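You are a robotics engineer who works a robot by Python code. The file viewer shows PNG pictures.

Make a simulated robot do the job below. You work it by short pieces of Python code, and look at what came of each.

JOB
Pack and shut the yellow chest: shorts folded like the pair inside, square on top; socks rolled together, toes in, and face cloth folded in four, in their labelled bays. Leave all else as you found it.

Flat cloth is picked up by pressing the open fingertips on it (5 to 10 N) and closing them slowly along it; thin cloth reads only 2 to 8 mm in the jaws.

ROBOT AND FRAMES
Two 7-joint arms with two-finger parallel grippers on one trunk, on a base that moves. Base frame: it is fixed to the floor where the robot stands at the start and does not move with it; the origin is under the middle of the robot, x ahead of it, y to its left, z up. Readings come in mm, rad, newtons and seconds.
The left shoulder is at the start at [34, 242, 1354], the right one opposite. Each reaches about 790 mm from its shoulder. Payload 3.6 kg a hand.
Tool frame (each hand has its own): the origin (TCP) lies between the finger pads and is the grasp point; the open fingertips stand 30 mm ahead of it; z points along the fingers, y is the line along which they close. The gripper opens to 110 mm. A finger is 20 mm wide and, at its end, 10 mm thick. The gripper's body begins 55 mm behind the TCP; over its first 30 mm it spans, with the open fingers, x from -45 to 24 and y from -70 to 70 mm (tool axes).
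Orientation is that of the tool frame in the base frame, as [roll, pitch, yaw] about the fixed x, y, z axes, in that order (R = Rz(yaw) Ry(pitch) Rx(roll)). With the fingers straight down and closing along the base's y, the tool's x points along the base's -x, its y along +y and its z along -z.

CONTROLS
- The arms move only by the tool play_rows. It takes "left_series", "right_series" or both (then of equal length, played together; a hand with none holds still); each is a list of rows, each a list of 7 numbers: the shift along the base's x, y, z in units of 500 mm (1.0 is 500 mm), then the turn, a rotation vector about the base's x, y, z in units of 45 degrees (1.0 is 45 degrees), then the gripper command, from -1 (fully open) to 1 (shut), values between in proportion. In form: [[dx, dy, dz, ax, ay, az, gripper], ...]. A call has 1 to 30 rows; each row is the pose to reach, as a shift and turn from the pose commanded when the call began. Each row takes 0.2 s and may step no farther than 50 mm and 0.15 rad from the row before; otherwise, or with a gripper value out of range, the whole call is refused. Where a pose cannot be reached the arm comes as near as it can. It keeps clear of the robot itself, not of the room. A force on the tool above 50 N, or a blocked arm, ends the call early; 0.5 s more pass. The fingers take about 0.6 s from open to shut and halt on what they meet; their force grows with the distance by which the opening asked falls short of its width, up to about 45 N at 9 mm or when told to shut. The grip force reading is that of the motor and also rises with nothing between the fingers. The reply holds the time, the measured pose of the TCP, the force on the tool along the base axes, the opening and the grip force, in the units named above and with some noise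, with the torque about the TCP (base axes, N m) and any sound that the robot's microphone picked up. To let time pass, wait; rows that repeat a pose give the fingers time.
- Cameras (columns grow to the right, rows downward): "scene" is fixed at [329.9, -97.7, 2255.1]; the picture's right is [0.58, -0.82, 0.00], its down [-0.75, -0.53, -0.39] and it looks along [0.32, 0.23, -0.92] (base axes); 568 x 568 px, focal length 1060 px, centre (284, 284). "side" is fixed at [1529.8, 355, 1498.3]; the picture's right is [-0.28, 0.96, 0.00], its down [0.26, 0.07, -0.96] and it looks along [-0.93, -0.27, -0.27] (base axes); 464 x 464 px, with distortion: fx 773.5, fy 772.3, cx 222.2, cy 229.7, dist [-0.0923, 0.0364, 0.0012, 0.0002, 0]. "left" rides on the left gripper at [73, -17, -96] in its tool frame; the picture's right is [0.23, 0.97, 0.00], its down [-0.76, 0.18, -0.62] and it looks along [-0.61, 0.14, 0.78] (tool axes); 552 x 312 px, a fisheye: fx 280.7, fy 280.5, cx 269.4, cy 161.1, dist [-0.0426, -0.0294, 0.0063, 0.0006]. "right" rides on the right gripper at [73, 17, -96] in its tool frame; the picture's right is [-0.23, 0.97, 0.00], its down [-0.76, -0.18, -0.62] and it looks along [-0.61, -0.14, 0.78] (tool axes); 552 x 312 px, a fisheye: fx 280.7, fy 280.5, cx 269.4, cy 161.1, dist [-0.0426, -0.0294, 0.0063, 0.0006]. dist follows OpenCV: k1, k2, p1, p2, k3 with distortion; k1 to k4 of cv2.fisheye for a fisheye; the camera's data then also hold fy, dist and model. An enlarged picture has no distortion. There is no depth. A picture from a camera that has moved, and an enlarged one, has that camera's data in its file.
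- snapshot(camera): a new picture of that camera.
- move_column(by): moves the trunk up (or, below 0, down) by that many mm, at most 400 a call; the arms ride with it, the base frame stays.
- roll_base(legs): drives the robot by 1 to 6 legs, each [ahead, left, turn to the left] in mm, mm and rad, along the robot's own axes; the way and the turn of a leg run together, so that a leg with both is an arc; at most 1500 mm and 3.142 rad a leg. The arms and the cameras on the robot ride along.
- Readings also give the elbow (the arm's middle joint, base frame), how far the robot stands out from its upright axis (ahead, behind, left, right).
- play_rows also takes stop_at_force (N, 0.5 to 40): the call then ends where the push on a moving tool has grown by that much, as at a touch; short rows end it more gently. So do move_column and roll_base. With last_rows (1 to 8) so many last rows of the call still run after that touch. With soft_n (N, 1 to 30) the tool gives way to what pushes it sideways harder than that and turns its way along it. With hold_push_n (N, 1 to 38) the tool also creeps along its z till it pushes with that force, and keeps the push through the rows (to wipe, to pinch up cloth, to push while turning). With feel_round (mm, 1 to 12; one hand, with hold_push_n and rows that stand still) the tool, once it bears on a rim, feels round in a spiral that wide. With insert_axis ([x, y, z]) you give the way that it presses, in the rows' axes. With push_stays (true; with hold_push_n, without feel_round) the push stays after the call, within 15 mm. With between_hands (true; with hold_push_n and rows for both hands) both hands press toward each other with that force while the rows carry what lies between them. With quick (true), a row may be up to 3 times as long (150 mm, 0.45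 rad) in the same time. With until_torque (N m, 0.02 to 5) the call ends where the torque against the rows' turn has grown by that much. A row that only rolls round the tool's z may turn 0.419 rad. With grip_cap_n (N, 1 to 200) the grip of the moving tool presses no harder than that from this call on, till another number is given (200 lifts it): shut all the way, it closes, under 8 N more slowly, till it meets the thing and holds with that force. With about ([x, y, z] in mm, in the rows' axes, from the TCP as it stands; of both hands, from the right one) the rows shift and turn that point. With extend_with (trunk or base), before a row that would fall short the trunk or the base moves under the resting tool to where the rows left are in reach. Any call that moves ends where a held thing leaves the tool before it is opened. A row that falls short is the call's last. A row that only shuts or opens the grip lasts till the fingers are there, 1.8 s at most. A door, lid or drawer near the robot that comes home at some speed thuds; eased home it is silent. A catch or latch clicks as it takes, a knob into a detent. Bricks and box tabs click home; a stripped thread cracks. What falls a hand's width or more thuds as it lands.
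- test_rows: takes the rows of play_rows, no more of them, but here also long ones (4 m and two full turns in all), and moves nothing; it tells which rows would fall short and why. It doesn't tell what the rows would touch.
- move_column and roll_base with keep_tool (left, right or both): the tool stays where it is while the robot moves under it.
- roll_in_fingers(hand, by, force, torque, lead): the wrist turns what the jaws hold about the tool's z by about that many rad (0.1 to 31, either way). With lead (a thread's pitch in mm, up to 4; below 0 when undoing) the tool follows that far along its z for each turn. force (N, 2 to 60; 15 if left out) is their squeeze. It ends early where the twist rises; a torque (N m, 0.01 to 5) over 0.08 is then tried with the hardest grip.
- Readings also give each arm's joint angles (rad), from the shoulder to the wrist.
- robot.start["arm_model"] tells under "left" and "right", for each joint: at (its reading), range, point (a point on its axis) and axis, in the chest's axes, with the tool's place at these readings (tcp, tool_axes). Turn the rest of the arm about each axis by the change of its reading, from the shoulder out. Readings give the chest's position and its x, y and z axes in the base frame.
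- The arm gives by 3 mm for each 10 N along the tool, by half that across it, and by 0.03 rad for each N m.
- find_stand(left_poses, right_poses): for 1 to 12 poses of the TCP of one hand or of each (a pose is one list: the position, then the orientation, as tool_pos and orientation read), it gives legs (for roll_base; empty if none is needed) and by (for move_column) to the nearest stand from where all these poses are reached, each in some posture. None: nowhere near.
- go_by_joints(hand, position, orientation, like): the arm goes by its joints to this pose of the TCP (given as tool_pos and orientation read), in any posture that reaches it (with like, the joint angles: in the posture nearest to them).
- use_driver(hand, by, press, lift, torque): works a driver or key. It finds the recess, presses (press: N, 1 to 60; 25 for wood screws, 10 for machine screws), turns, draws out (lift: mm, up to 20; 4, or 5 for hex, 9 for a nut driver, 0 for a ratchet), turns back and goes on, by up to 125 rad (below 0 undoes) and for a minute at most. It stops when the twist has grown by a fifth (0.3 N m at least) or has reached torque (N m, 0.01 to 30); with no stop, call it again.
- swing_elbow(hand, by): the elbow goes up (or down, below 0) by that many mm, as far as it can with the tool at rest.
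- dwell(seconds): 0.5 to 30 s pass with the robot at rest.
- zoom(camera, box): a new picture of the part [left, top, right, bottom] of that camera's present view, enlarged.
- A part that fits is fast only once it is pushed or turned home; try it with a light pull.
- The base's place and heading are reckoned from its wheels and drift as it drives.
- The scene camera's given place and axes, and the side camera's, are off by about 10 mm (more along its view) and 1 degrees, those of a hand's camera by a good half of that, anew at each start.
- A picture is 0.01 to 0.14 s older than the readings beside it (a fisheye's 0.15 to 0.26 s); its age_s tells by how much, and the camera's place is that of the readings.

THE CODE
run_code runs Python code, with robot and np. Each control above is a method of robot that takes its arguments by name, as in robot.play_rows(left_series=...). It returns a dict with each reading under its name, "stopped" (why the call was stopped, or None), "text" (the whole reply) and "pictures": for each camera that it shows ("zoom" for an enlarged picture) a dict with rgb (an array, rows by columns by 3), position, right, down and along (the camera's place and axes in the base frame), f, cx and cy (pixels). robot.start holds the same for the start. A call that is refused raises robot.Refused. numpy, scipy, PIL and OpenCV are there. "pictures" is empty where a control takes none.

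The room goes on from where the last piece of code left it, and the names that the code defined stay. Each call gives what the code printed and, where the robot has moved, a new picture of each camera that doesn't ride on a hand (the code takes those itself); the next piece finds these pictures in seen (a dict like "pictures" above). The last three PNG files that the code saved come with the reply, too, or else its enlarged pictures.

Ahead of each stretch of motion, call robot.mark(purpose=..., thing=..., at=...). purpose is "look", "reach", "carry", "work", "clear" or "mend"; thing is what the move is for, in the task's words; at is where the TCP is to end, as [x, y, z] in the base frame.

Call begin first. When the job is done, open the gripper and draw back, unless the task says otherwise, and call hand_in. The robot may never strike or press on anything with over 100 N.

Request:
begin()

```text
The code runs in /workdir/runs/start0.
clock: 0.0
left_tool_pos: [386.7, 178.6, 1370.5]
left_orientation: [3.141, 0.004, -2.92]
left_wrist_force: [0.0, 0.0, 0.0]
left_wrist_torque: [0.0, 0.0, 0.0]
left_grip_width: 109.9
left_grasp_force: 0.1
left_joint angles: [2.19, 0.714, -1.634, 1.831, -1.84, 2.196, -2.541]
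left_elbow: [248.2, 424.1, 1493.1]
right_tool_pos: [470.4, -104.7, 1338.3]
right_orientation: [-3.14, -0.007, -2.923]
right_wrist_force: [0.0, 0.0, 0.0]
right_wrist_torque: [0.0, 0.0, 0.0]
right_grip_width: 109.9
right_grasp_force: 0.0
right_joint angles: [2.155, 0.384, -1.822, 1.438, -1.716, 1.974, -3.007]
right_elbow: [294.0, -331.9, 1504.2]
trunk travel left (down, up): [-468.0, 295.0]
robot x, y, heading: [2.2, 5.0, -0.007]
stands out: [530.0, 330.0, 490.0, 400.0]
chest position: [14.8, 0.2, 1354.9]
chest axes: [[0.9992, 0.0, -0.0395], [0.0, 1.0, -0.0001], [0.0395, 0.0001, 0.9992]]
at 0 s; pictures: scene, side
```

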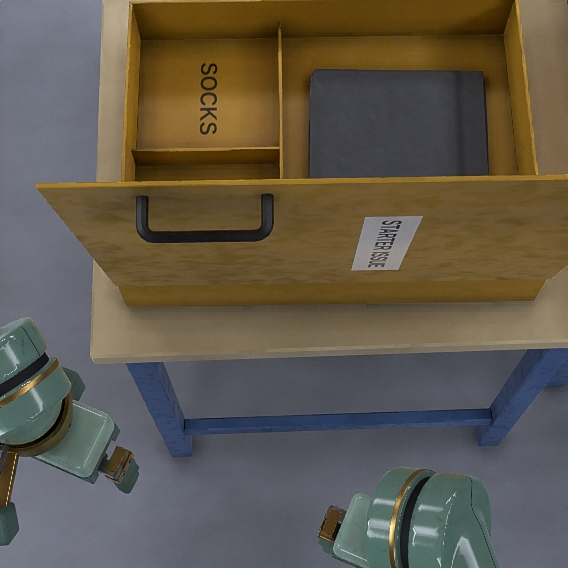

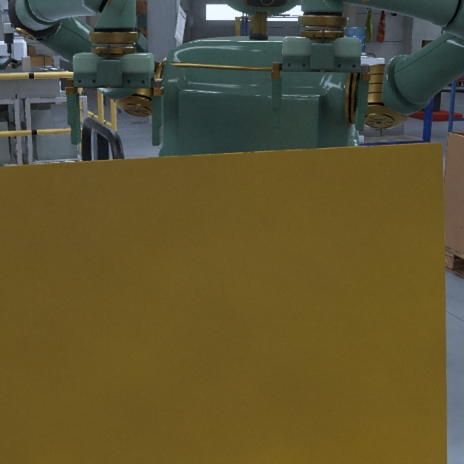

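```python
from PIL import Image
import cv2, json
print(robot.start.keys())
print(robot.start['text'] if 'text' in robot.start else '')
print(robot.start['arm_model'])
def save(p,name,scale=1):
    im=Image.fromarray(np.asarray(p['rgb']).astype('uint8'))
    if scale!=1: im=im.resize((int(im.width*scale),int(im.height*scale)),Image.LANCZOS)
    im.save(name)
for c in ['left','right']:
    r=robot.snapshot(camera=c)
    p=r['pictures'][c]
    print({k:v for k,v in p.items() if k!='rgb'})
    save(p,c+'.png',2)
r=robot.snapshot(camera='scene'); p=r['pictures']['scene']; save(p,'scene.png',2)
print({k:v for k,v in p.items() if k!='rgb'})
```

```text
dict_keys(['stopped', 'text', 'clock', 'left_tool_pos', 'left_orientation', 'left_wrist_force', 'left_wrist_torque', 'left_grip_width', 'left_grasp_force', 'left_joint angles', 'left_elbow', 'right_tool_pos', 'right_orientation', 'right_wrist_force', 'right_wrist_torque', 'right_grip_width', 'right_grasp_force', 'right_joint angles', 'right_elbow', 'trunk travel left (down, up)', 'robot x, y, heading', 'stands out', 'chest position', 'chest axes', 'pictures', 'arm_model'])
clock: 0.0
left_tool_pos: [386.7, 178.6, 1370.5]
left_orientation: [3.141, 0.004, -2.92]
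left_wrist_force: [0.0, 0.0, 0.0]
left_wrist_torque: [0.0, 0.0, 0.0]
left_grip_width: 109.9
left_grasp_force: 0.1
left_joint angles: [2.19, 0.714, -1.634, 1.831, -1.84, 2.196, -2.541]
left_elbow: [248.2, 424.1, 1493.1]
right_tool_pos: [470.4, -104.7, 1338.3]
right_orientation: [-3.14, -0.007, -2.923]
right_wrist_force: [0.0, 0.0, 0.0]
right_wrist_torque: [0.0, 0.0, 0.0]
right_grip_width: 109.9
right_grasp_force: 0.0
right_joint angles: [2.155, 0.384, -1.822, 1.438, -1.716, 1.974, -3.007]
right_elbow: [294.0, -331.9, 1504.2]
trunk travel left (down, up): [-468.0, 295.0]
robot x, y, heading: [2.2, 5.0, -0.007]
stands out: [530.0, 330.0, 490.0, 400.0]
chest position: [14.8, 0.2, 1354.9]
chest axes: [[0.9992, 0.0, -0.0395], [0.0, 1.0, -0.0001], [0.0395, 0.0001, 0.9992]]
{'left': {'at': [2.19021, 0.71332, -1.6338, 1.83102, -1.83888, 2.19475, -2.54207], 'range': [[-1.15192, 2.96706], [-0.40143, 2.56563], [-2.56563, 2.56563], [0.03491, 2.51327], [-2.86234, 2.86234], [-2.86234, 2.86234], [-3.00197, 3.00197]], 'point': [[19.4, 173.6, 0.3], [19.4, 241.6, 0.3], [77.0, 302.9, 41.4], [228.0, 423.8, 146.9], [285.6, 353.9, 180.5], [362.1, 178.1, 220.5], [364.5, 178.1, 165.5]], 'axis': [[0.0, -1.0, -0.0001], [-0.581, 0.0, 0.8139], [-0.6155, -0.6544, -0.4393], [0.5462, 0.0477, -0.8363], [-0.3907, 0.8976, -0.204], [0.2979, 0.8039, 0.5148], [-0.0437, -0.0014, 0.999]], 'slides': [False, False, False, False, False, False, False], 'tcp': [370.4, 178.3, 30.7], 'tool_axes': [[-0.9748, -0.2191, -0.0429], [-0.219, 0.9757, -0.0082], [0.0437, 0.0014, -0.999]]}, 'right': {'at': [2.15531, 0.38345, -1.8223, 1.43867, -1.71514, 1.97449, -3.00685], 'range': [[-1.15192, 2.96706], [-0.40143, 2.56563], [-2.56563, 2.56563], [0.03491, 2.51327], [-2.86234, 2.86234], [-2.86234, 2.86234], [-3.00197, 3.00197]], 'point':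 [[19.4, -173.7, 0.2], [19.4, -241.8, 0.2], [91.7, -276.8, 48.2], [273.4, -332.3, 159.8], [343.6, -269.1, 180.2], [448.9, -104.4, 192.0], [450.8, -104.5, 137.0]], 'axis': [[0.0, -1.0, -0.0001], [0.5522, 0.0, -0.8337], [0.7732, -0.3741, 0.5121], [-0.4572, 0.2307, 0.8589], [0.5376, 0.8411, 0.0602], [-0.2813, 0.8112, -0.5127], [0.0343, -0.0032, -0.9994]], 'slides': [False, False, False, False, False, False, False], 'tcp': [455.4, -105.0, 2.1], 'tool_axes': [[-0.9759, -0.2157, -0.0328], [-0.2155, 0.9765, -0.0105], [0.0343, -0.0032, -0.9994]]}}
{'position': array([ 318.7,  145.6, 1465.7]), 'right': array([-4.333e-01,  9.013e-01, -2.000e-04]), 'down': array([0.7027, 0.338 , 0.626 ]), 'along': array([ 0.5643,  0.2711, -0.7798]), 'f': 280.7, 'cx': 269.4, 'cy': 161.1, 'fy': 280.5, 'dist': array([-0.0426, -0.0294,  0.0063,  0.0006]), 'model': 'fisheye', 'age_s': 0.205}
{'position': array([ 396. , -103.9, 1434.9]), 'right': array([ 0.0136,  0.9999, -0.0032]), 'down': array([ 0.7857, -0.0086,  0.6185]), 'along': array([ 0.6184, -0.011 , -0.7857]), 'f': 280.7, 'cx': 269.4, 'cy': 161.1, 'fy': 280.5, 'dist': array([-0.0426, -0.0294,  0.0063,  0.0006]), 'model': 'fisheye', 'age_s': 0.185}
{'position': array([ 329.9,  -97.7, 2255.1]), 'right': array([ 0.5764, -0.8172,  0.    ]), 'down': array([-0.7523, -0.5307, -0.3904]), 'along': array([ 0.319 ,  0.225 , -0.9206]), 'f': 1059.9, 'cx': 284.0, 'cy': 284.0, 'age_s': 0.02}
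at 0 s; pictures: left.png, right.png, scene.png
```

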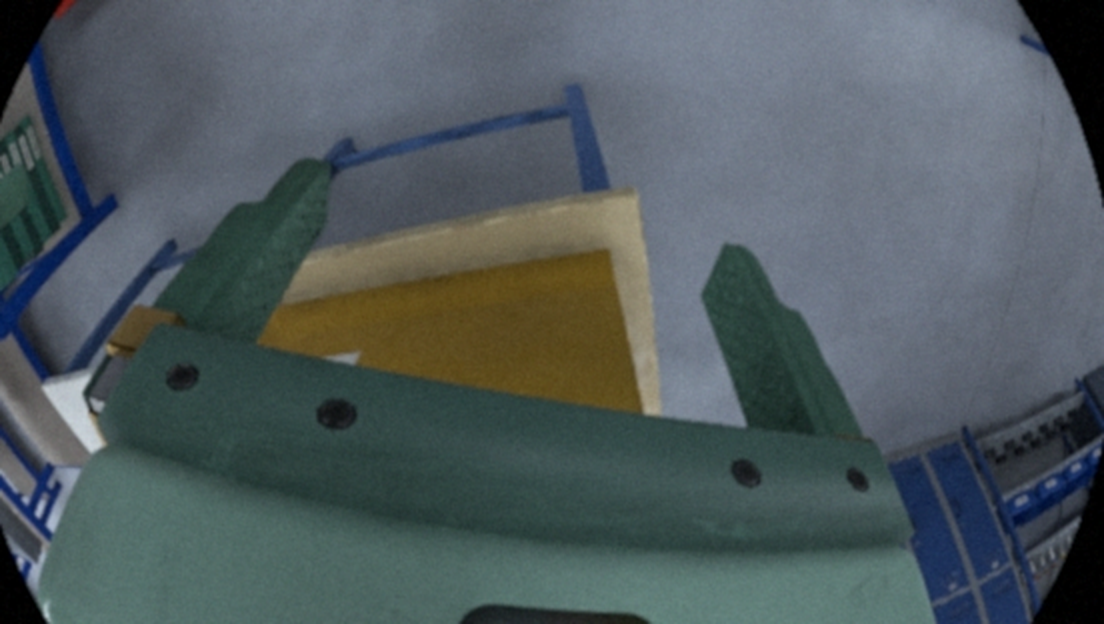

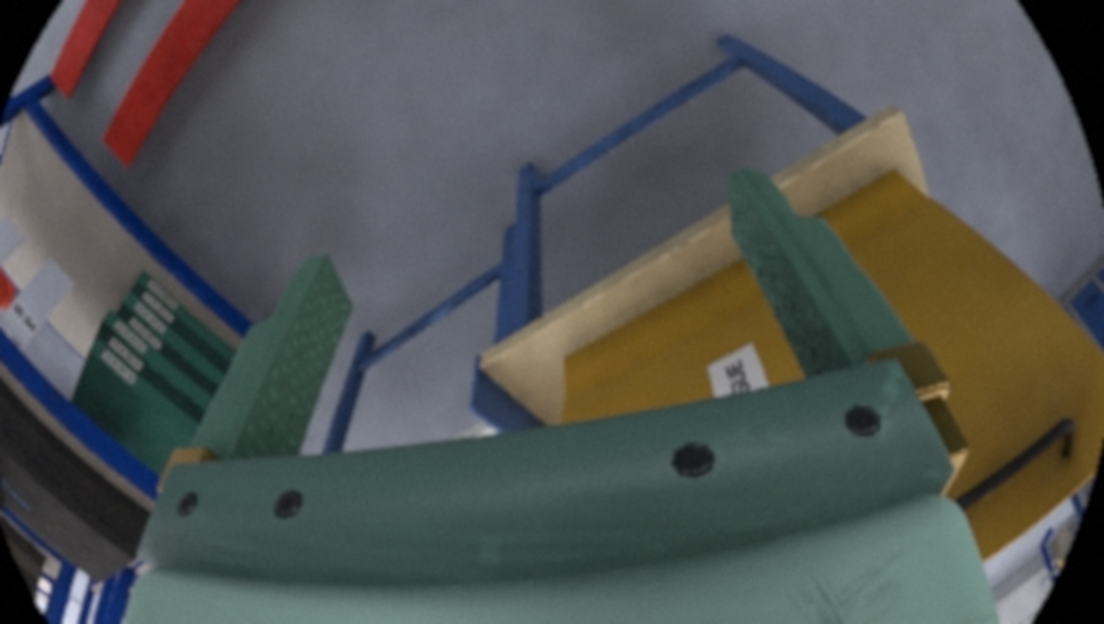

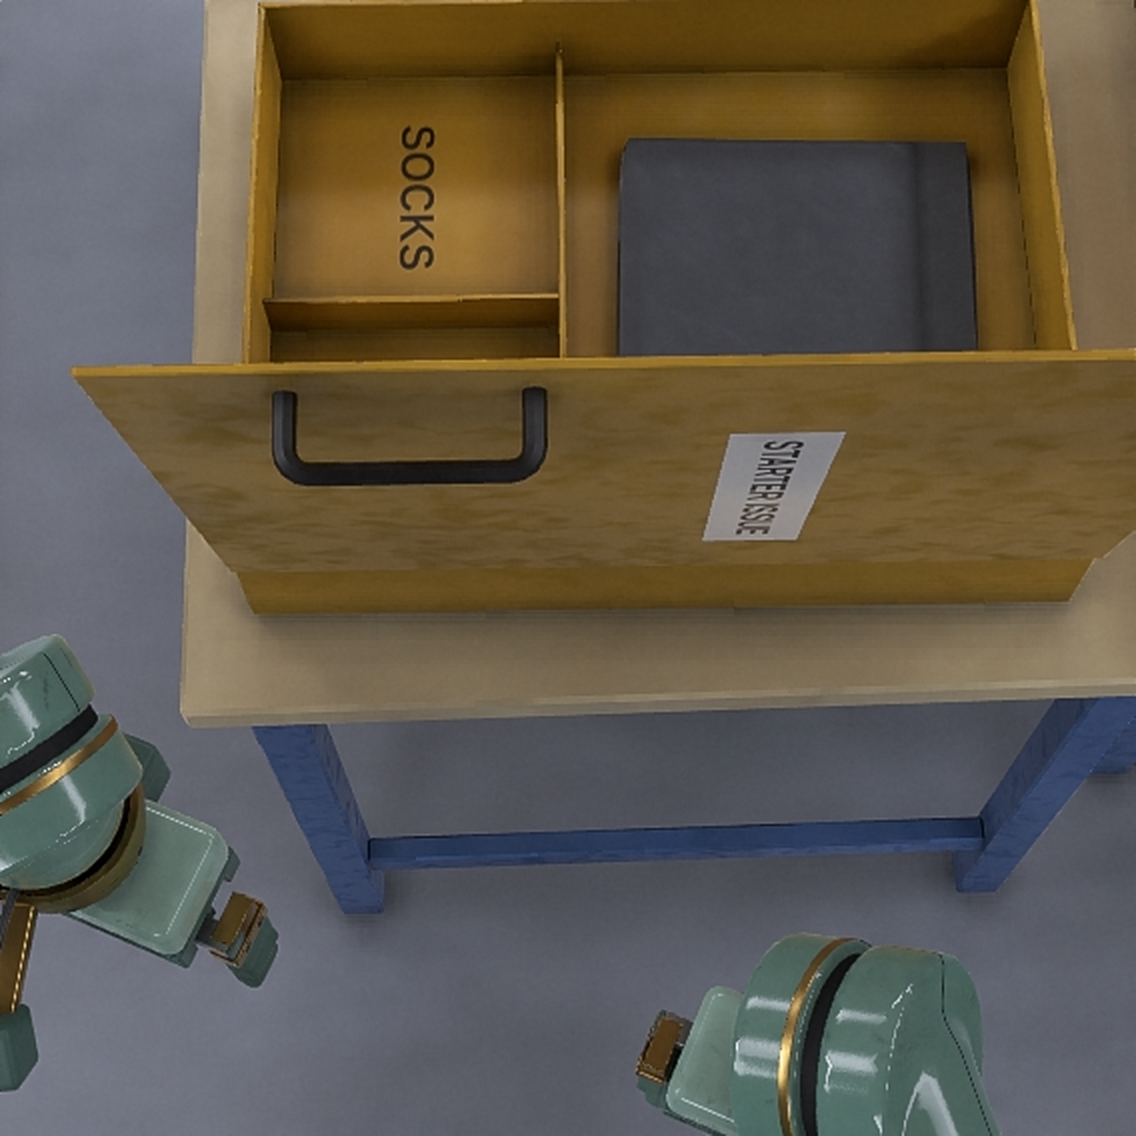

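```python
from scipy.spatial.transform import Rotation as Rot
def ray(p,u,v):
    f=p['f']; fy=p.get('fy',f); cx=p['cx']; cy=p['cy']
    K=np.array([[f,0,cx],[0,fy,cy],[0,0,1.]])
    pt=np.array([[[u,v]]],float)
    if p.get('model')=='fisheye':
        xd=(u-cx)/f; yd=(v-cy)/fy; td=np.hypot(xd,yd); k=np.array(p['dist']); t=td
        for i in range(30):
            g=t*(1+k[0]*t**2+k[1]*t**4+k[2]*t**6+k[3]*t**8)-td
            dg=1+3*k[0]*t**2+5*k[1]*t**4+7*k[2]*t**6+9*k[3]*t**8
            t-=g/dg
        d=np.array([xd/max(td,1e-9)*np.sin(t),yd/max(td,1e-9)*np.sin(t),np.cos(t)])
    elif p.get('dist') is not None and len(p['dist']):
        x,y=cv2.undistortPoints(pt,K,np.array(p['dist']))[0,0]; d=np.array([x,y,1])
    else: d=np.array([(u-cx)/f,(v-cy)/fy,1])
    w=d[0]*np.array(p['right'])+d[1]*np.array(p['down'])+d[2]*np.array(p['along'])
    return np.array(p['position'],float),w/np.linalg.norm(w)
def onz(p,u,v,z):
    o,d=ray(p,u,v); return o+d*(z-o[2])/d[2]
def proj(p,X):
    X=np.asarray(X,float); sh=X.shape[:-1]; X=X.reshape(-1,3)-np.array(p['position'])
    c=np.stack([X@np.array(p['right']),X@np.array(p['down']),X@np.array(p['along'])],1)
    f=p['f']; fy=p.get('fy',f)
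    if p.get('model')=='fisheye':
        r=np.hypot(c[:,0],c[:,1]); t=np.arctan2(r,c[:,2]); k=p['dist']
        td=t*(1+k[0]*t**2+k[1]*t**4+k[2]*t**6+k[3]*t**8); td=np.where(t>1.45,10,td)
        x=c[:,0]/np.maximum(r,1e-9)*td; y=c[:,1]/np.maximum(r,1e-9)*td
    else:
        x=c[:,0]/c[:,2]; y=c[:,1]/c[:,2]
        if p.get('dist') is not None and len(p['dist']):
            k1,k2,p1,p2,k3=p['dist']; r2=x*x+y*y; q=1+k1*r2+k2*r2**2+k3*r2**3
            x,y=x*q+2*p1*x*y+p2*(r2+2*x*x), y*q+p1*(r2+2*y*y)+2*p2*x*y
        x=np.where(c[:,2]<=0,1e3,x)
    return np.stack([x*f+p['cx'],y*fy+p['cy']],1).reshape(*sh,2)
def tri(*obs):
    A=np.zeros((3,3)); b=np.zeros(3); rs=[]
    for p,u,v in obs:
        o,d=ray(p,u,v); M=np.eye(3)-np.outer(d,d); A+=M; b+=M@o; rs.append((o,M))
    X=np.linalg.solve(A,b)
    return X.round(1),[round(float(np.linalg.norm(M@(X-o))),1) for o,M in rs]
def snap(c): return robot.snapshot(camera=c)['pictures'][c]
def zoom(c,box): return robot.zoom(camera=c,box=box)['pictures']['zoom']
S0=snap('scene'); L0=snap('left'); R0=snap('right'); D0=snap('side')
print('table near-left corner',tri((S0,93,360),(L0,318,95),(R0,449,55)))
print('leg foot',tri((S0,180,457),(L0,286,43),(R0,362,18)))
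print('leg foot r',tri((S0,488,446),(L0,173,70),(R0,264,83)))
print('chest corner',tri((S0,127,306),(L0,305,125),(R0,447,85)))
print('lid corner',tri((S0,36,184),(D0,442,142)))
z1=zoom('right',[0,40,160,312]); save(z1,'a.png',1.5)
z2=zoom('left',[0,0,140,312]); save(z2,'b.png',1.5)
z3=zoom('scene',[284,0,568,200]); save(z3,'c.png',1.5)
```

```text
table near-left corner (array([572.3, 435.5, 720. ]), [19.2, 9.3, 17.8])
leg foot (array([629.5, 403.7, -70.5]), [33.1, 6.8, 36.0])
leg foot r (array([1069.9, -144.7, -130.7]), [29.2, 12.0, 33.4])
chest corner (array([673.6, 448.2, 726.5]), [15.3, 8.8, 18.5])
lid corner (array([ 588.2,  364. , 1358. ]), [10.3, 10.3])
at 0 s; pictures: a.png, b.png, c.png
```

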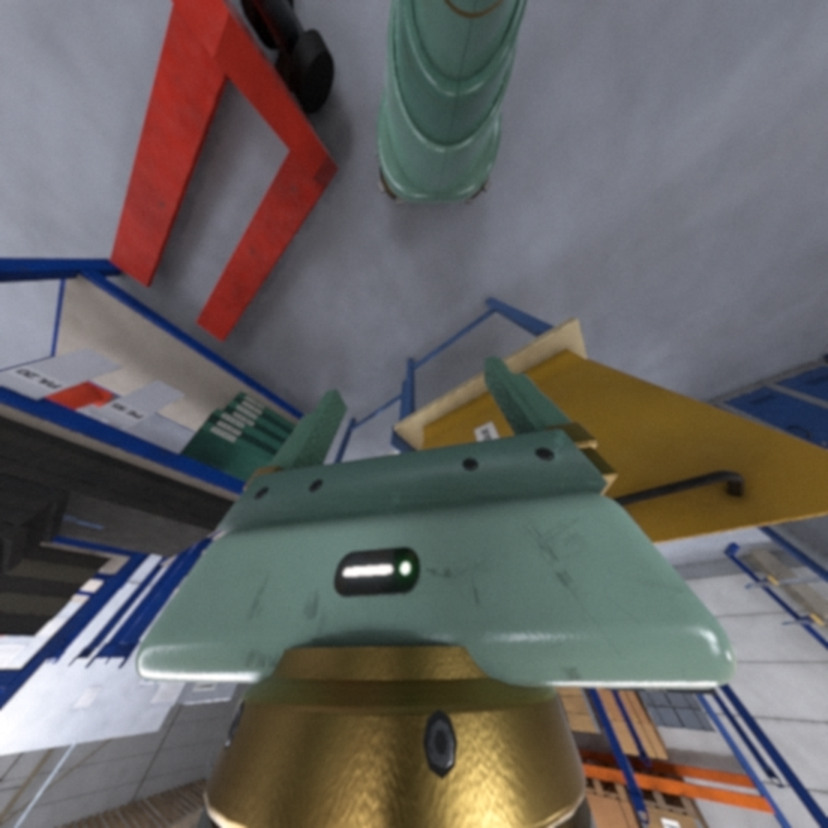

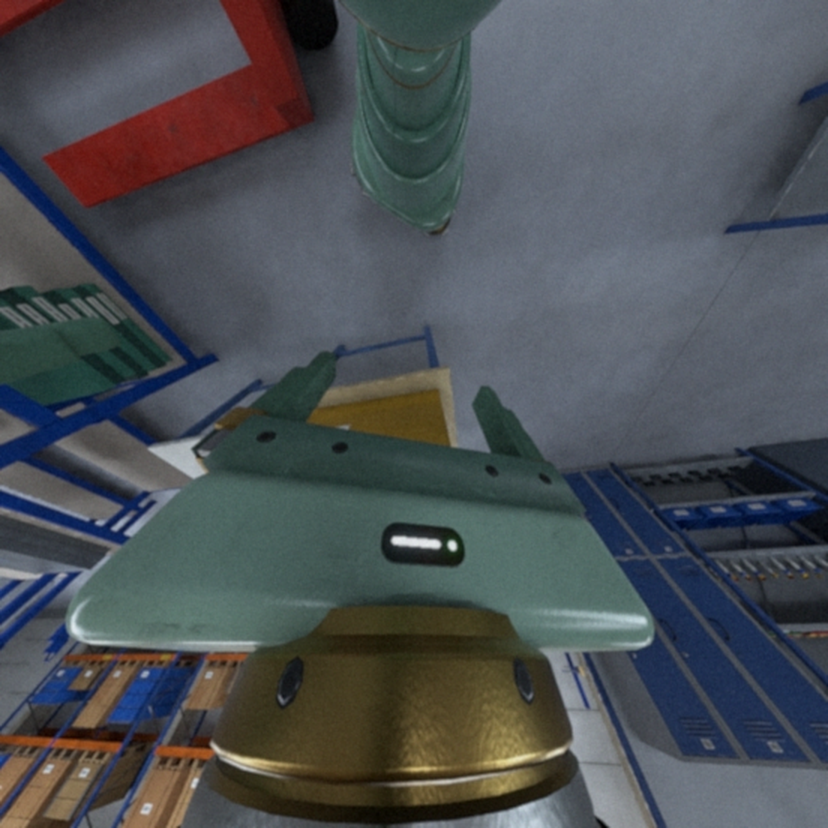

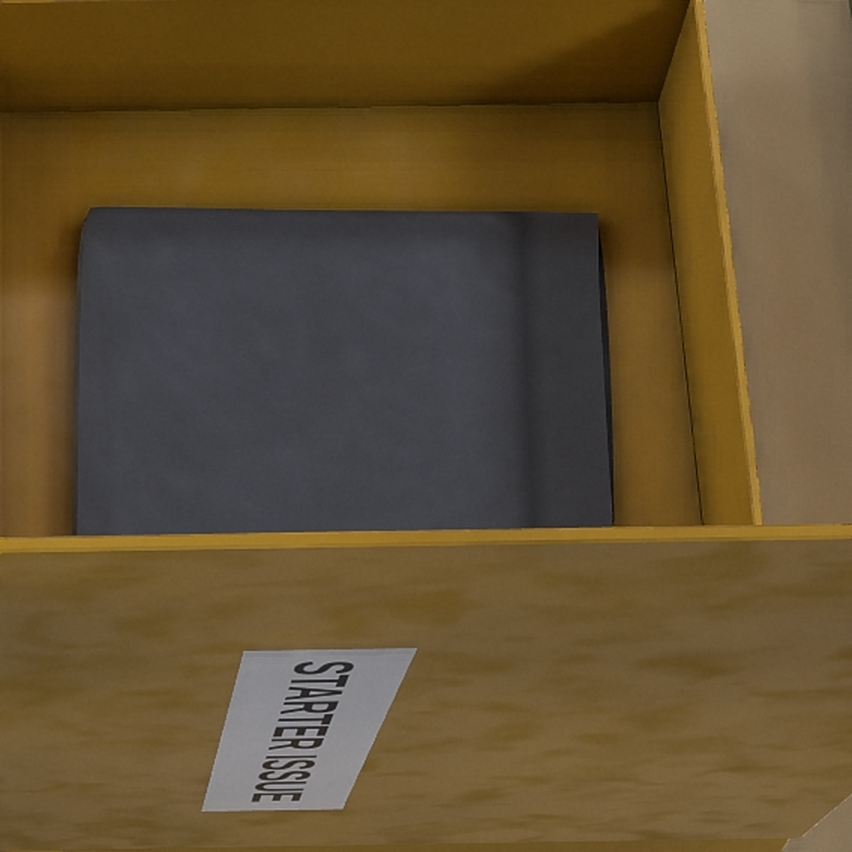

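```python
print({k:v for k,v in z1.items() if k!='rgb'},z1['rgb'].shape)
print({k:v for k,v in z2.items() if k!='rgb'})
print({k:v for k,v in z3.items() if k!='rgb'})
print('feet', onz(S0,180,457,0),onz(S0,488,446,0),onz(L0,286,43,0),onz(R0,362,18,0),onz(R0,264,83,0))
for z in [720,760,800,840]:
    print(z,'scene',onz(S0,93,360,z).round(),onz(S0,103,0,z).round(),onz(S0,567,343,z).round(),'L',onz(L0,318,95,z).round(),onz(L0,329,205,z).round(),'R',onz(R0,449,55,z).round(),onz(R0,240,180,z).round())
def topview(p,z,x0,x1,y0,y1,s):
    # picture up = +x, left = +y
    xs=np.arange(x1,x0,-s); ys=np.arange(y1,y0,-s)
    G=np.stack([*np.meshgrid(xs,ys,indexing='ij'),np.full((len(xs),len(ys)),z)],-1)
    uv=proj(p,G).astype('float32')
    return cv2.remap(np.asarray(p['rgb']).astype('uint8'),uv[...,0],uv[...,1],cv2.INTER_CUBIC)
a=topview(z2,0,-1000,3500,-2000,3500,6)
Image.fromarray(a).save('a.png')
zl=zoom('left',[380,0,552,312]); save(zl,'b.png',1.5)
print({k:v for k,v in zl.items() if k!='rgb'})
```

```text
{'position': array([ 396. , -103.9, 1434.9]), 'right': array([ 0.0136,  0.9999, -0.0032]), 'down': array([ 0.7857, -0.0086,  0.6185]), 'along': array([ 0.6184, -0.011 , -0.7857]), 'f': 128.7, 'cx': 275.8, 'cy': 275.8, 'age_s': 0.185} (552, 552, 3)
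{'position': array([ 318.7,  145.6, 1465.7]), 'right': array([-4.333e-01,  9.013e-01, -2.000e-04]), 'down': array([0.7027, 0.338 , 0.626 ]), 'along': array([ 0.5643,  0.2711, -0.7798]), 'f': 128.7, 'cx': 275.8, 'cy': 275.8, 'age_s': 0.205}
{'position': array([ 329.9,  -97.7, 2255.1]), 'right': array([ 0.5764, -0.8172,  0.    ]), 'down': array([-0.7523, -0.5307, -0.3904]), 'along': array([ 0.319 ,  0.225 , -0.9206]), 'f': 2119.8, 'cx': 0.0, 'cy': 568.0, 'age_s': 0.02}
feet [649.8397284  403.03237215   0.        ] [1054.45064586 -128.53095874    0.        ] [619.86989103 387.31433317   0.        ] [584.9888775  369.38207413   0.        ] [ 981.01403318 -146.14742834    0.        ]
720 scene [591. 443. 720.] [1124.  856.  720.] [1032. -135.  720.] L [571. 426. 720.] [959. 719. 720.] R [554. 437. 720.] [1040. -216.  720.]
760 scene [584. 429. 760.] [1103.  831.  760.] [1014. -134.  760.] L [558. 411. 760.] [924. 688. 760.] R [546. 407. 760.] [1004. -210.  760.]
800 scene [577. 415. 800.] [1083.  806.  800.] [ 995. -133.  800.] L [544. 396. 800.] [890. 657. 800.] R [537. 376. 800.] [ 968. -204.  800.]
840 scene [570. 401. 840.] [1062.  781.  840.] [ 977. -132.  840.] L [530. 381. 840.] [856. 626. 840.] R [528. 346. 840.] [ 932. -197.  840.]
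{'position': array([ 318.7,  145.6, 1465.7]), 'right': array([-4.333e-01,  9.013e-01, -2.000e-04]), 'down': array([0.7027, 0.338 , 0.626 ]), 'along': array([ 0.5643,  0.2711, -0.7798]), 'f': 128.7, 'cx': 275.8, 'cy': 275.8, 'age_s': 0.205}
at 0 s; pictures: a.png, b.png
```

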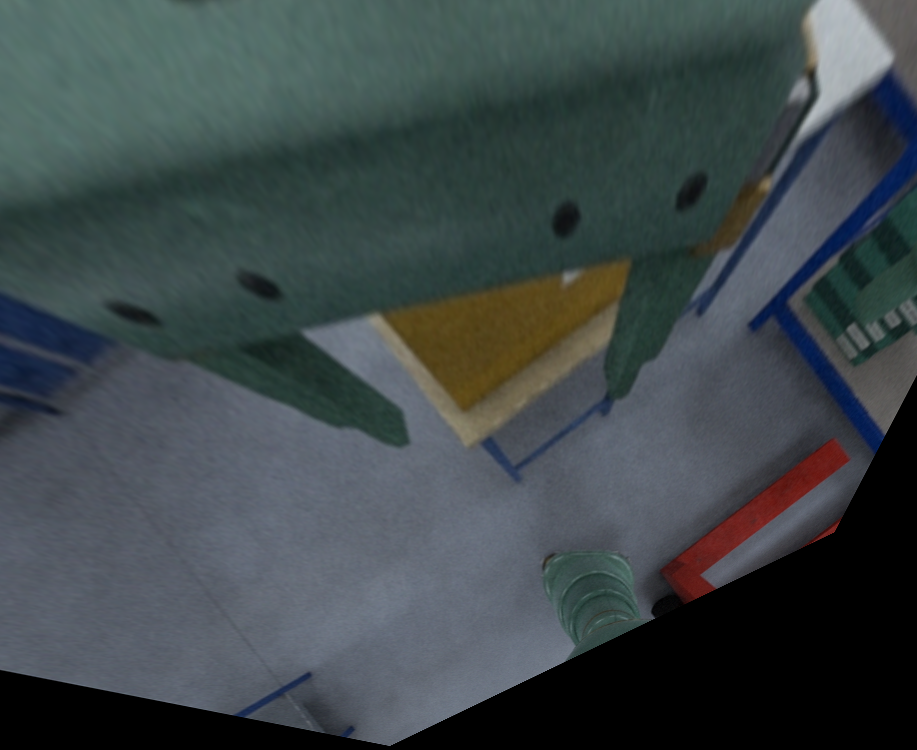

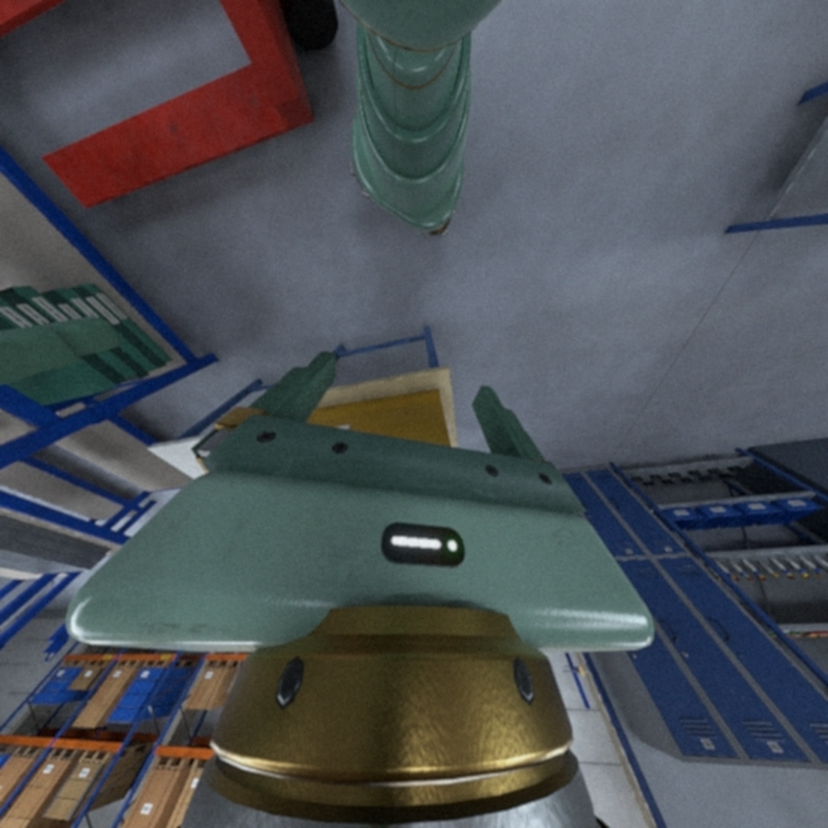

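```python
TH=np.radians(-52.6); O=np.array([570.,420.])
def R2(a): return np.array([[np.cos(a),-np.sin(a)],[np.sin(a),np.cos(a)]])
def leg_to(p0,h0,p1,h1):
    d=R2(-h0)@(np.array(p1)-np.array(p0)); t=h1-h0
    if abs(t)<1e-6: return [float(d[0]),float(d[1]),0.]
    V=np.array([[np.sin(t),-(1-np.cos(t))],[1-np.cos(t),np.sin(t)]])/t
    a=np.linalg.solve(V,d); return [float(a[0]),float(a[1]),float(t)]
p0=np.array([2.2,5.0]);h0=-0.007
p1=O+R2(TH)@[-720,50]; p2=O+R2(TH)@[-520,750]
legs=[leg_to(p0,h0,p1,TH),leg_to(p1,TH,p2,TH)]
print(legs)
a=legs[0]
for s in np.linspace(.1,1,10):
    t=a[2]*s; V=np.array([[np.sin(t),-(1-np.cos(t))],[1-np.cos(t),np.sin(t)]])/t
    p=p0+R2(h0)@V@(np.array(a[:2])*s); h=h0+t
    B=lambda q:(R2(-TH)@(p+R2(h)@np.array(q)-O)).round()
    print(B([0,0]),B([387,179]),B([470,-105]))
robot.mark(purpose='reach',thing='front of the bench with the chest and clothes',at=[*(p2+R2(TH)@[387,179]).round().tolist(),1370])
r=robot.roll_base(legs=legs)
print(r['text'])
for c in ['left','right']:
    p=zoom(c,[0,0,552,312]); save(p,c+'.png',1.5)
```

```text
[[-312.309672673469, 1021.3610369113285, -0.9110431865490174], [199.99999999999994, 700.0000000000001, 0.0]]
[-113. -661.] [  20. -256.] [ 284. -389.]
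[-207. -610.] [ -37. -218.] [ 214. -375.]
[-296. -550.] [ -91. -176.] [ 145. -355.]
[-378. -483.] [-141. -129.] [  78. -328.]
[-455. -408.] [-186.  -77.] [  13. -296.]
[-524. -327.] [-226.  -22.] [ -48. -258.]
[-586. -240.] [-262.   37.] [-105. -214.]
[-639. -147.] [-291.   99.] [-158. -166.]
[-684.  -51.] [-315.  163.] [-207. -112.]
[-720.   50.] [-333.  229.] [-250.  -55.]
clock: 11.7
left_tool_pos: [1220.6, 1053.7, 1370.0]
left_orientation: [3.142, 0.004, 2.386]
left_wrist_force: [0.4, -0.1, 0.0]
left_wrist_torque: [0.01, 0.05, 0.0]
left_grip_width: 109.9
left_grasp_force: 0.1
left_joint angles: [2.19, 0.714, -1.634, 1.831, -1.84, 2.196, -2.543]
left_elbow: [1345.8, 1305.0, 1492.1]
right_tool_pos: [1032.6, 825.5, 1338.3]
right_orientation: [-3.14, -0.007, 2.382]
right_wrist_force: [-0.1, -0.2, -0.1]
right_wrist_torque: [0.01, -0.02, 0.0]
right_grip_width: 109.9
right_grasp_force: 0.2
right_joint angles: [2.155, 0.384, -1.822, 1.438, -1.716, 1.974, -3.007]
right_elbow: [745.0, 844.2, 1504.0]
trunk travel left (down, up): [-468.0, 295.0]
robot x, y, heading: [854.7, 1274.8, -0.979]
stands out: [530.0, 320.0, 490.0, 400.0]
chest position: [864.6, 1261.9, 1354.8]
chest axes: [[0.559, -0.8282, -0.0398], [0.8289, 0.5595, -0.0007], [0.0228, -0.0325, 0.9992]]
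cut short: leg 1
at 12 s; pictures: scene, side, left.png, right.png
```

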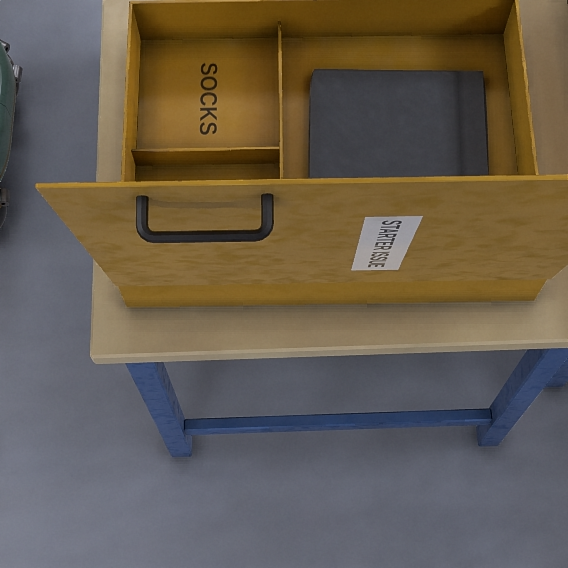

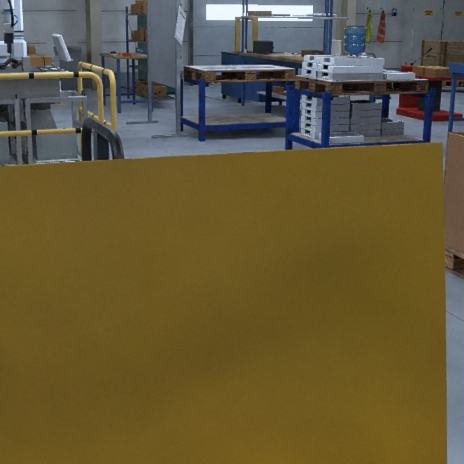

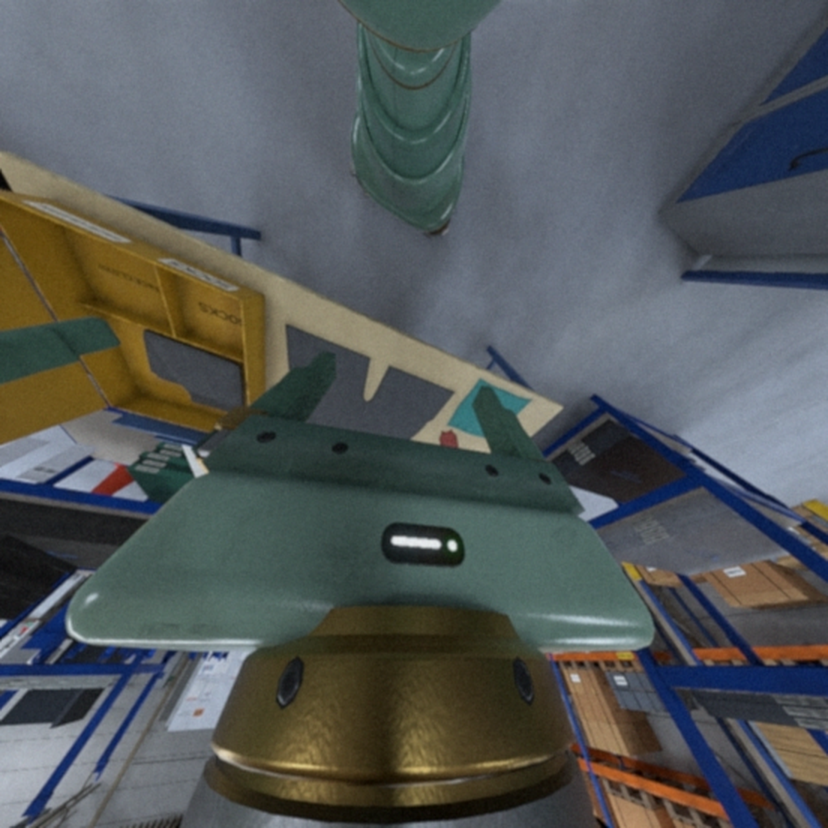

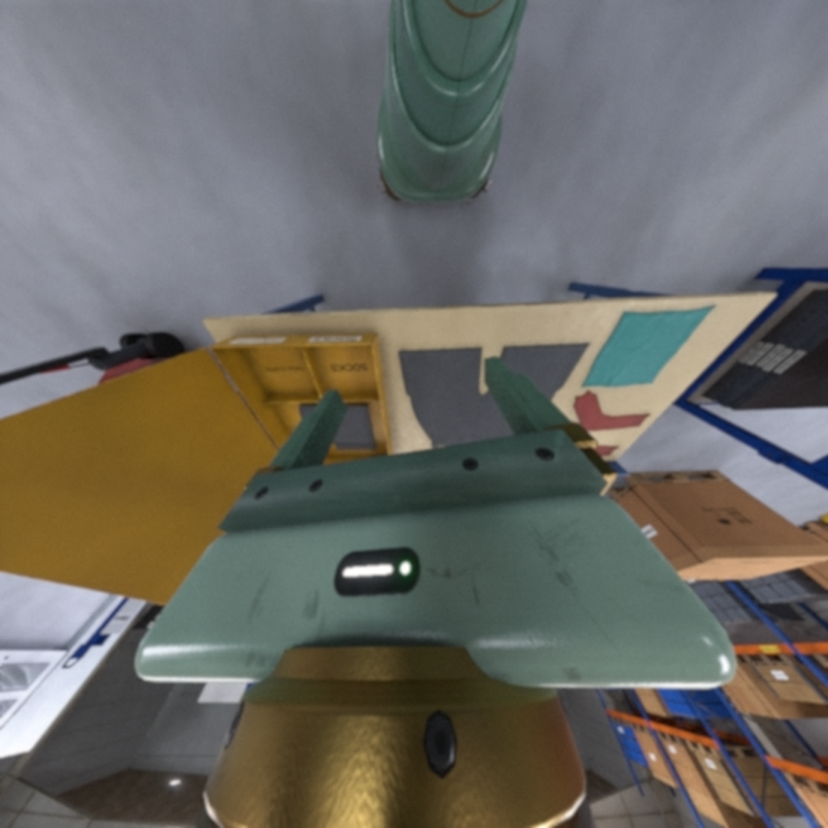

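```python
R1=snap('right'); L1=snap('left'); R1w=zoom('right',[0,0,552,312]); L1w=zoom('left',[0,0,552,312])
save(R1,'right.png',2.5); save(L1,'left.png',2.5)
zz=zoom('right',[330,20,510,200]); print({k:v for k,v in zz.items() if k!='rgb'}); save(zz,'a.png',1.5)
```

```text
{'position': array([ 991.7,  887.2, 1434.7]), 'right': array([ 0.8363,  0.5482, -0.0042]), 'down': array([ 0.433 , -0.656 ,  0.6182]), 'along': array([ 0.3361, -0.5188, -0.7861]), 'f': 398.3, 'cx': -88.4, 'cy': 422.1, 'age_s': 0.21}
at 12 s; pictures: right.png, left.png, a.png
```

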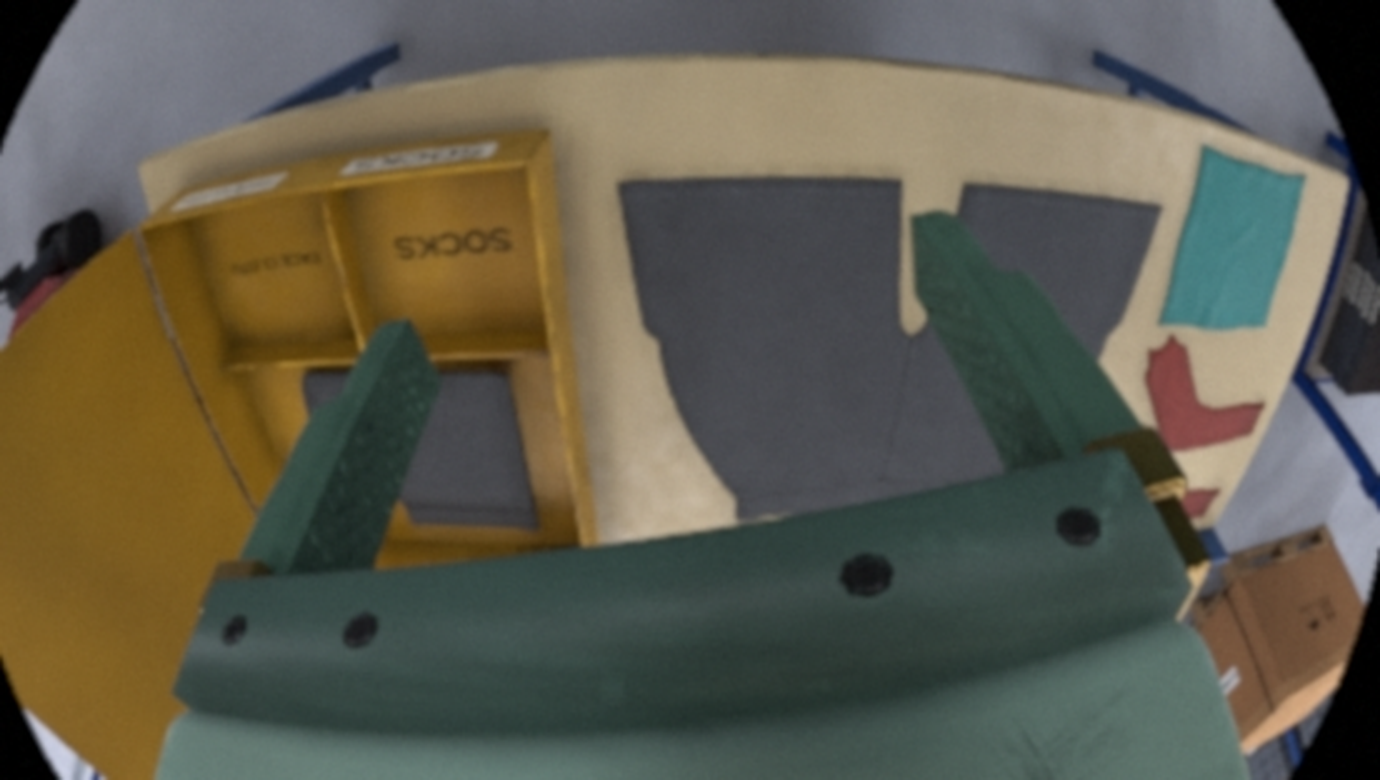

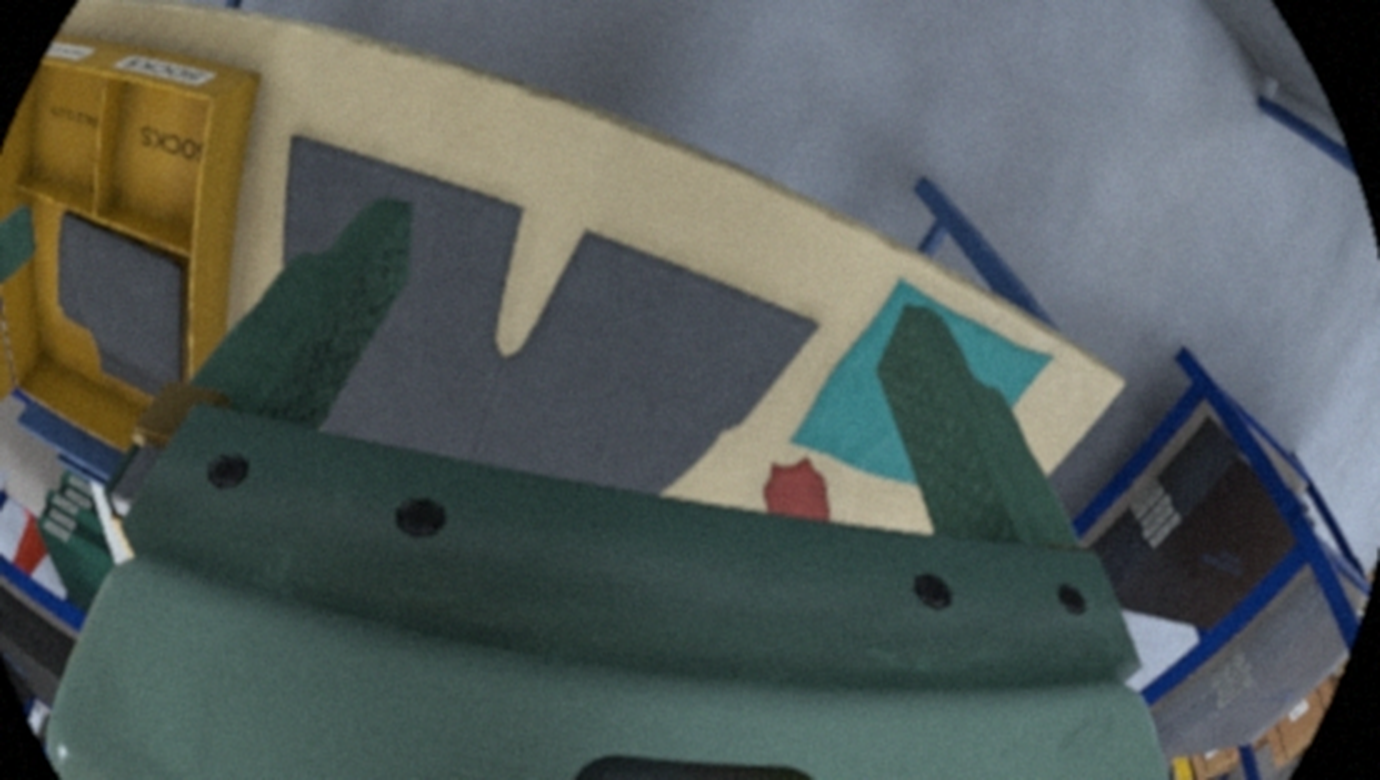

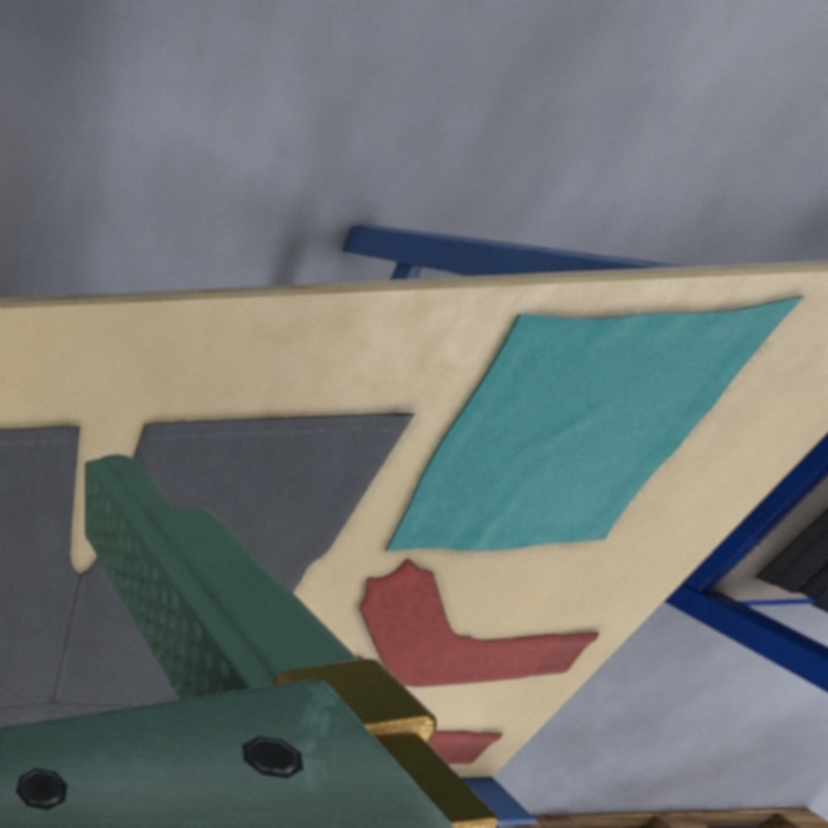

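```python
s=2.5
def P(p,u,v,s=2.5): return (p,(u+.5)/s-.5,(v+.5)/s-.5)
pairs={'sh_R_out':((619,182),(292,135)),'sh_R_in':((901,179),(523,208)),'sh_L_in':((963,183),(586,230)),'sh_L_out':((1161,206),(819,324)),
'crotch':((912,336),(507,358)),'fc_nr':((1204,146),(901,280)),'fc_nl':((1304,176),(1054,355)),'fc_fr':((1160,323),(790,440)),'tab_l':((1348,175),(1124,383)),'chest_fl':((549,129),(259,72)),'sock':((1172,336),(806,458))}
for k,(a,b) in pairs.items():
    X,e=tri(P(R1,*a),P(L1,*b)); print(k,X,e,(R2(-TH)@(X[:2]-O)).round())
def W(q):  # bench -> base
    q=np.asarray(q,float); o=q.copy(); o[...,:2]=q[...,:2]@R2(TH).T+O; return o
def Bn(X):
    X=np.asarray(X,float); o=X.copy(); o[...,:2]=(X[...,:2]-O)@R2(TH); return o
def top(p,z,x0,x1,y0,y1,s,grid=50):
    xs=np.arange(x1,x0,-s); ys=np.arange(y1,y0,-s)
    G=np.stack([*np.meshgrid(xs,ys,indexing='ij'),np.full((len(xs),len(ys)),z)],-1)
    uv=proj(p,W(G)).astype('float32')
    im=cv2.remap(np.asarray(p['rgb']).astype('uint8'),uv[...,0],uv[...,1],cv2.INTER_CUBIC)
    if grid:
        ov=im.copy()
        for x in np.arange(np.ceil(x0/grid)*grid,x1,grid):
            r=int(round((x1-x)/s)); cv2.line(ov,(0,r),(im.shape[1],r),(255,255,255),1)
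        for y in np.arange(np.ceil(y0/grid)*grid,y1,grid):
            c=int(round((y1-y)/s)); cv2.line(ov,(c,0),(c,im.shape[0]),(255,255,255),1)
        im=cv2.addWeighted(im,.8,ov,.2,0)
        for x in np.arange(np.ceil(x0/grid)*grid,x1,grid):
            r=int(round((x1-x)/s)); cv2.putText(im,str(int(x)),(2,r-2),0,.4,(255,255,0),1)
        for y in np.arange(np.ceil(y0/grid)*grid,y1,grid):
            c=int(round((y1-y)/s)); cv2.putText(im,str(int(y)),(c+2,12),0,.4,(255,255,0),1)
    return im
Image.fromarray(top(R1,760,-100,900,-100,1900,1.5,100)).save('a.png')
Image.fromarray(top(L1,760,-100,900,-100,1900,1.5,100)).save('b.png')
```

```text
sh_R_out [1079.4  656.6  795.6] [8.7, 8.7] [121. 548.]
sh_R_in [1308.8  819.   788.1] [8.8, 8.8] [132. 829.]
sh_L_in [1368.1  859.4  783.3] [8.3, 8.3] [136. 901.]
sh_L_out [1601.8 1025.4  782. ] [8.6, 8.6] [ 146. 1187.]
crotch [1457.2  681.8  778.9] [10.0, 10.0] [331. 864.]
fc_nr [1596.7 1134.6  779.4] [7.5, 7.5] [  56. 1250.]
fc_nl [1834.6 1305.   750.3] [6.3, 6.3] [  65. 1542.]
fc_fr [1744.5  922.1  785. ] [9.5, 9.5] [ 314. 1238.]
tab_l [1921.8 1408.2  771.3] [12.2, 12.2] [  36. 1674.]
chest_fl [992.9 670.5 796.5] [7.3, 7.3] [ 58. 488.]
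sock [1792.3  925.8  777.6] [9.4, 9.4] [ 341. 1278.]
at 12 s; pictures: a.png, b.png
```

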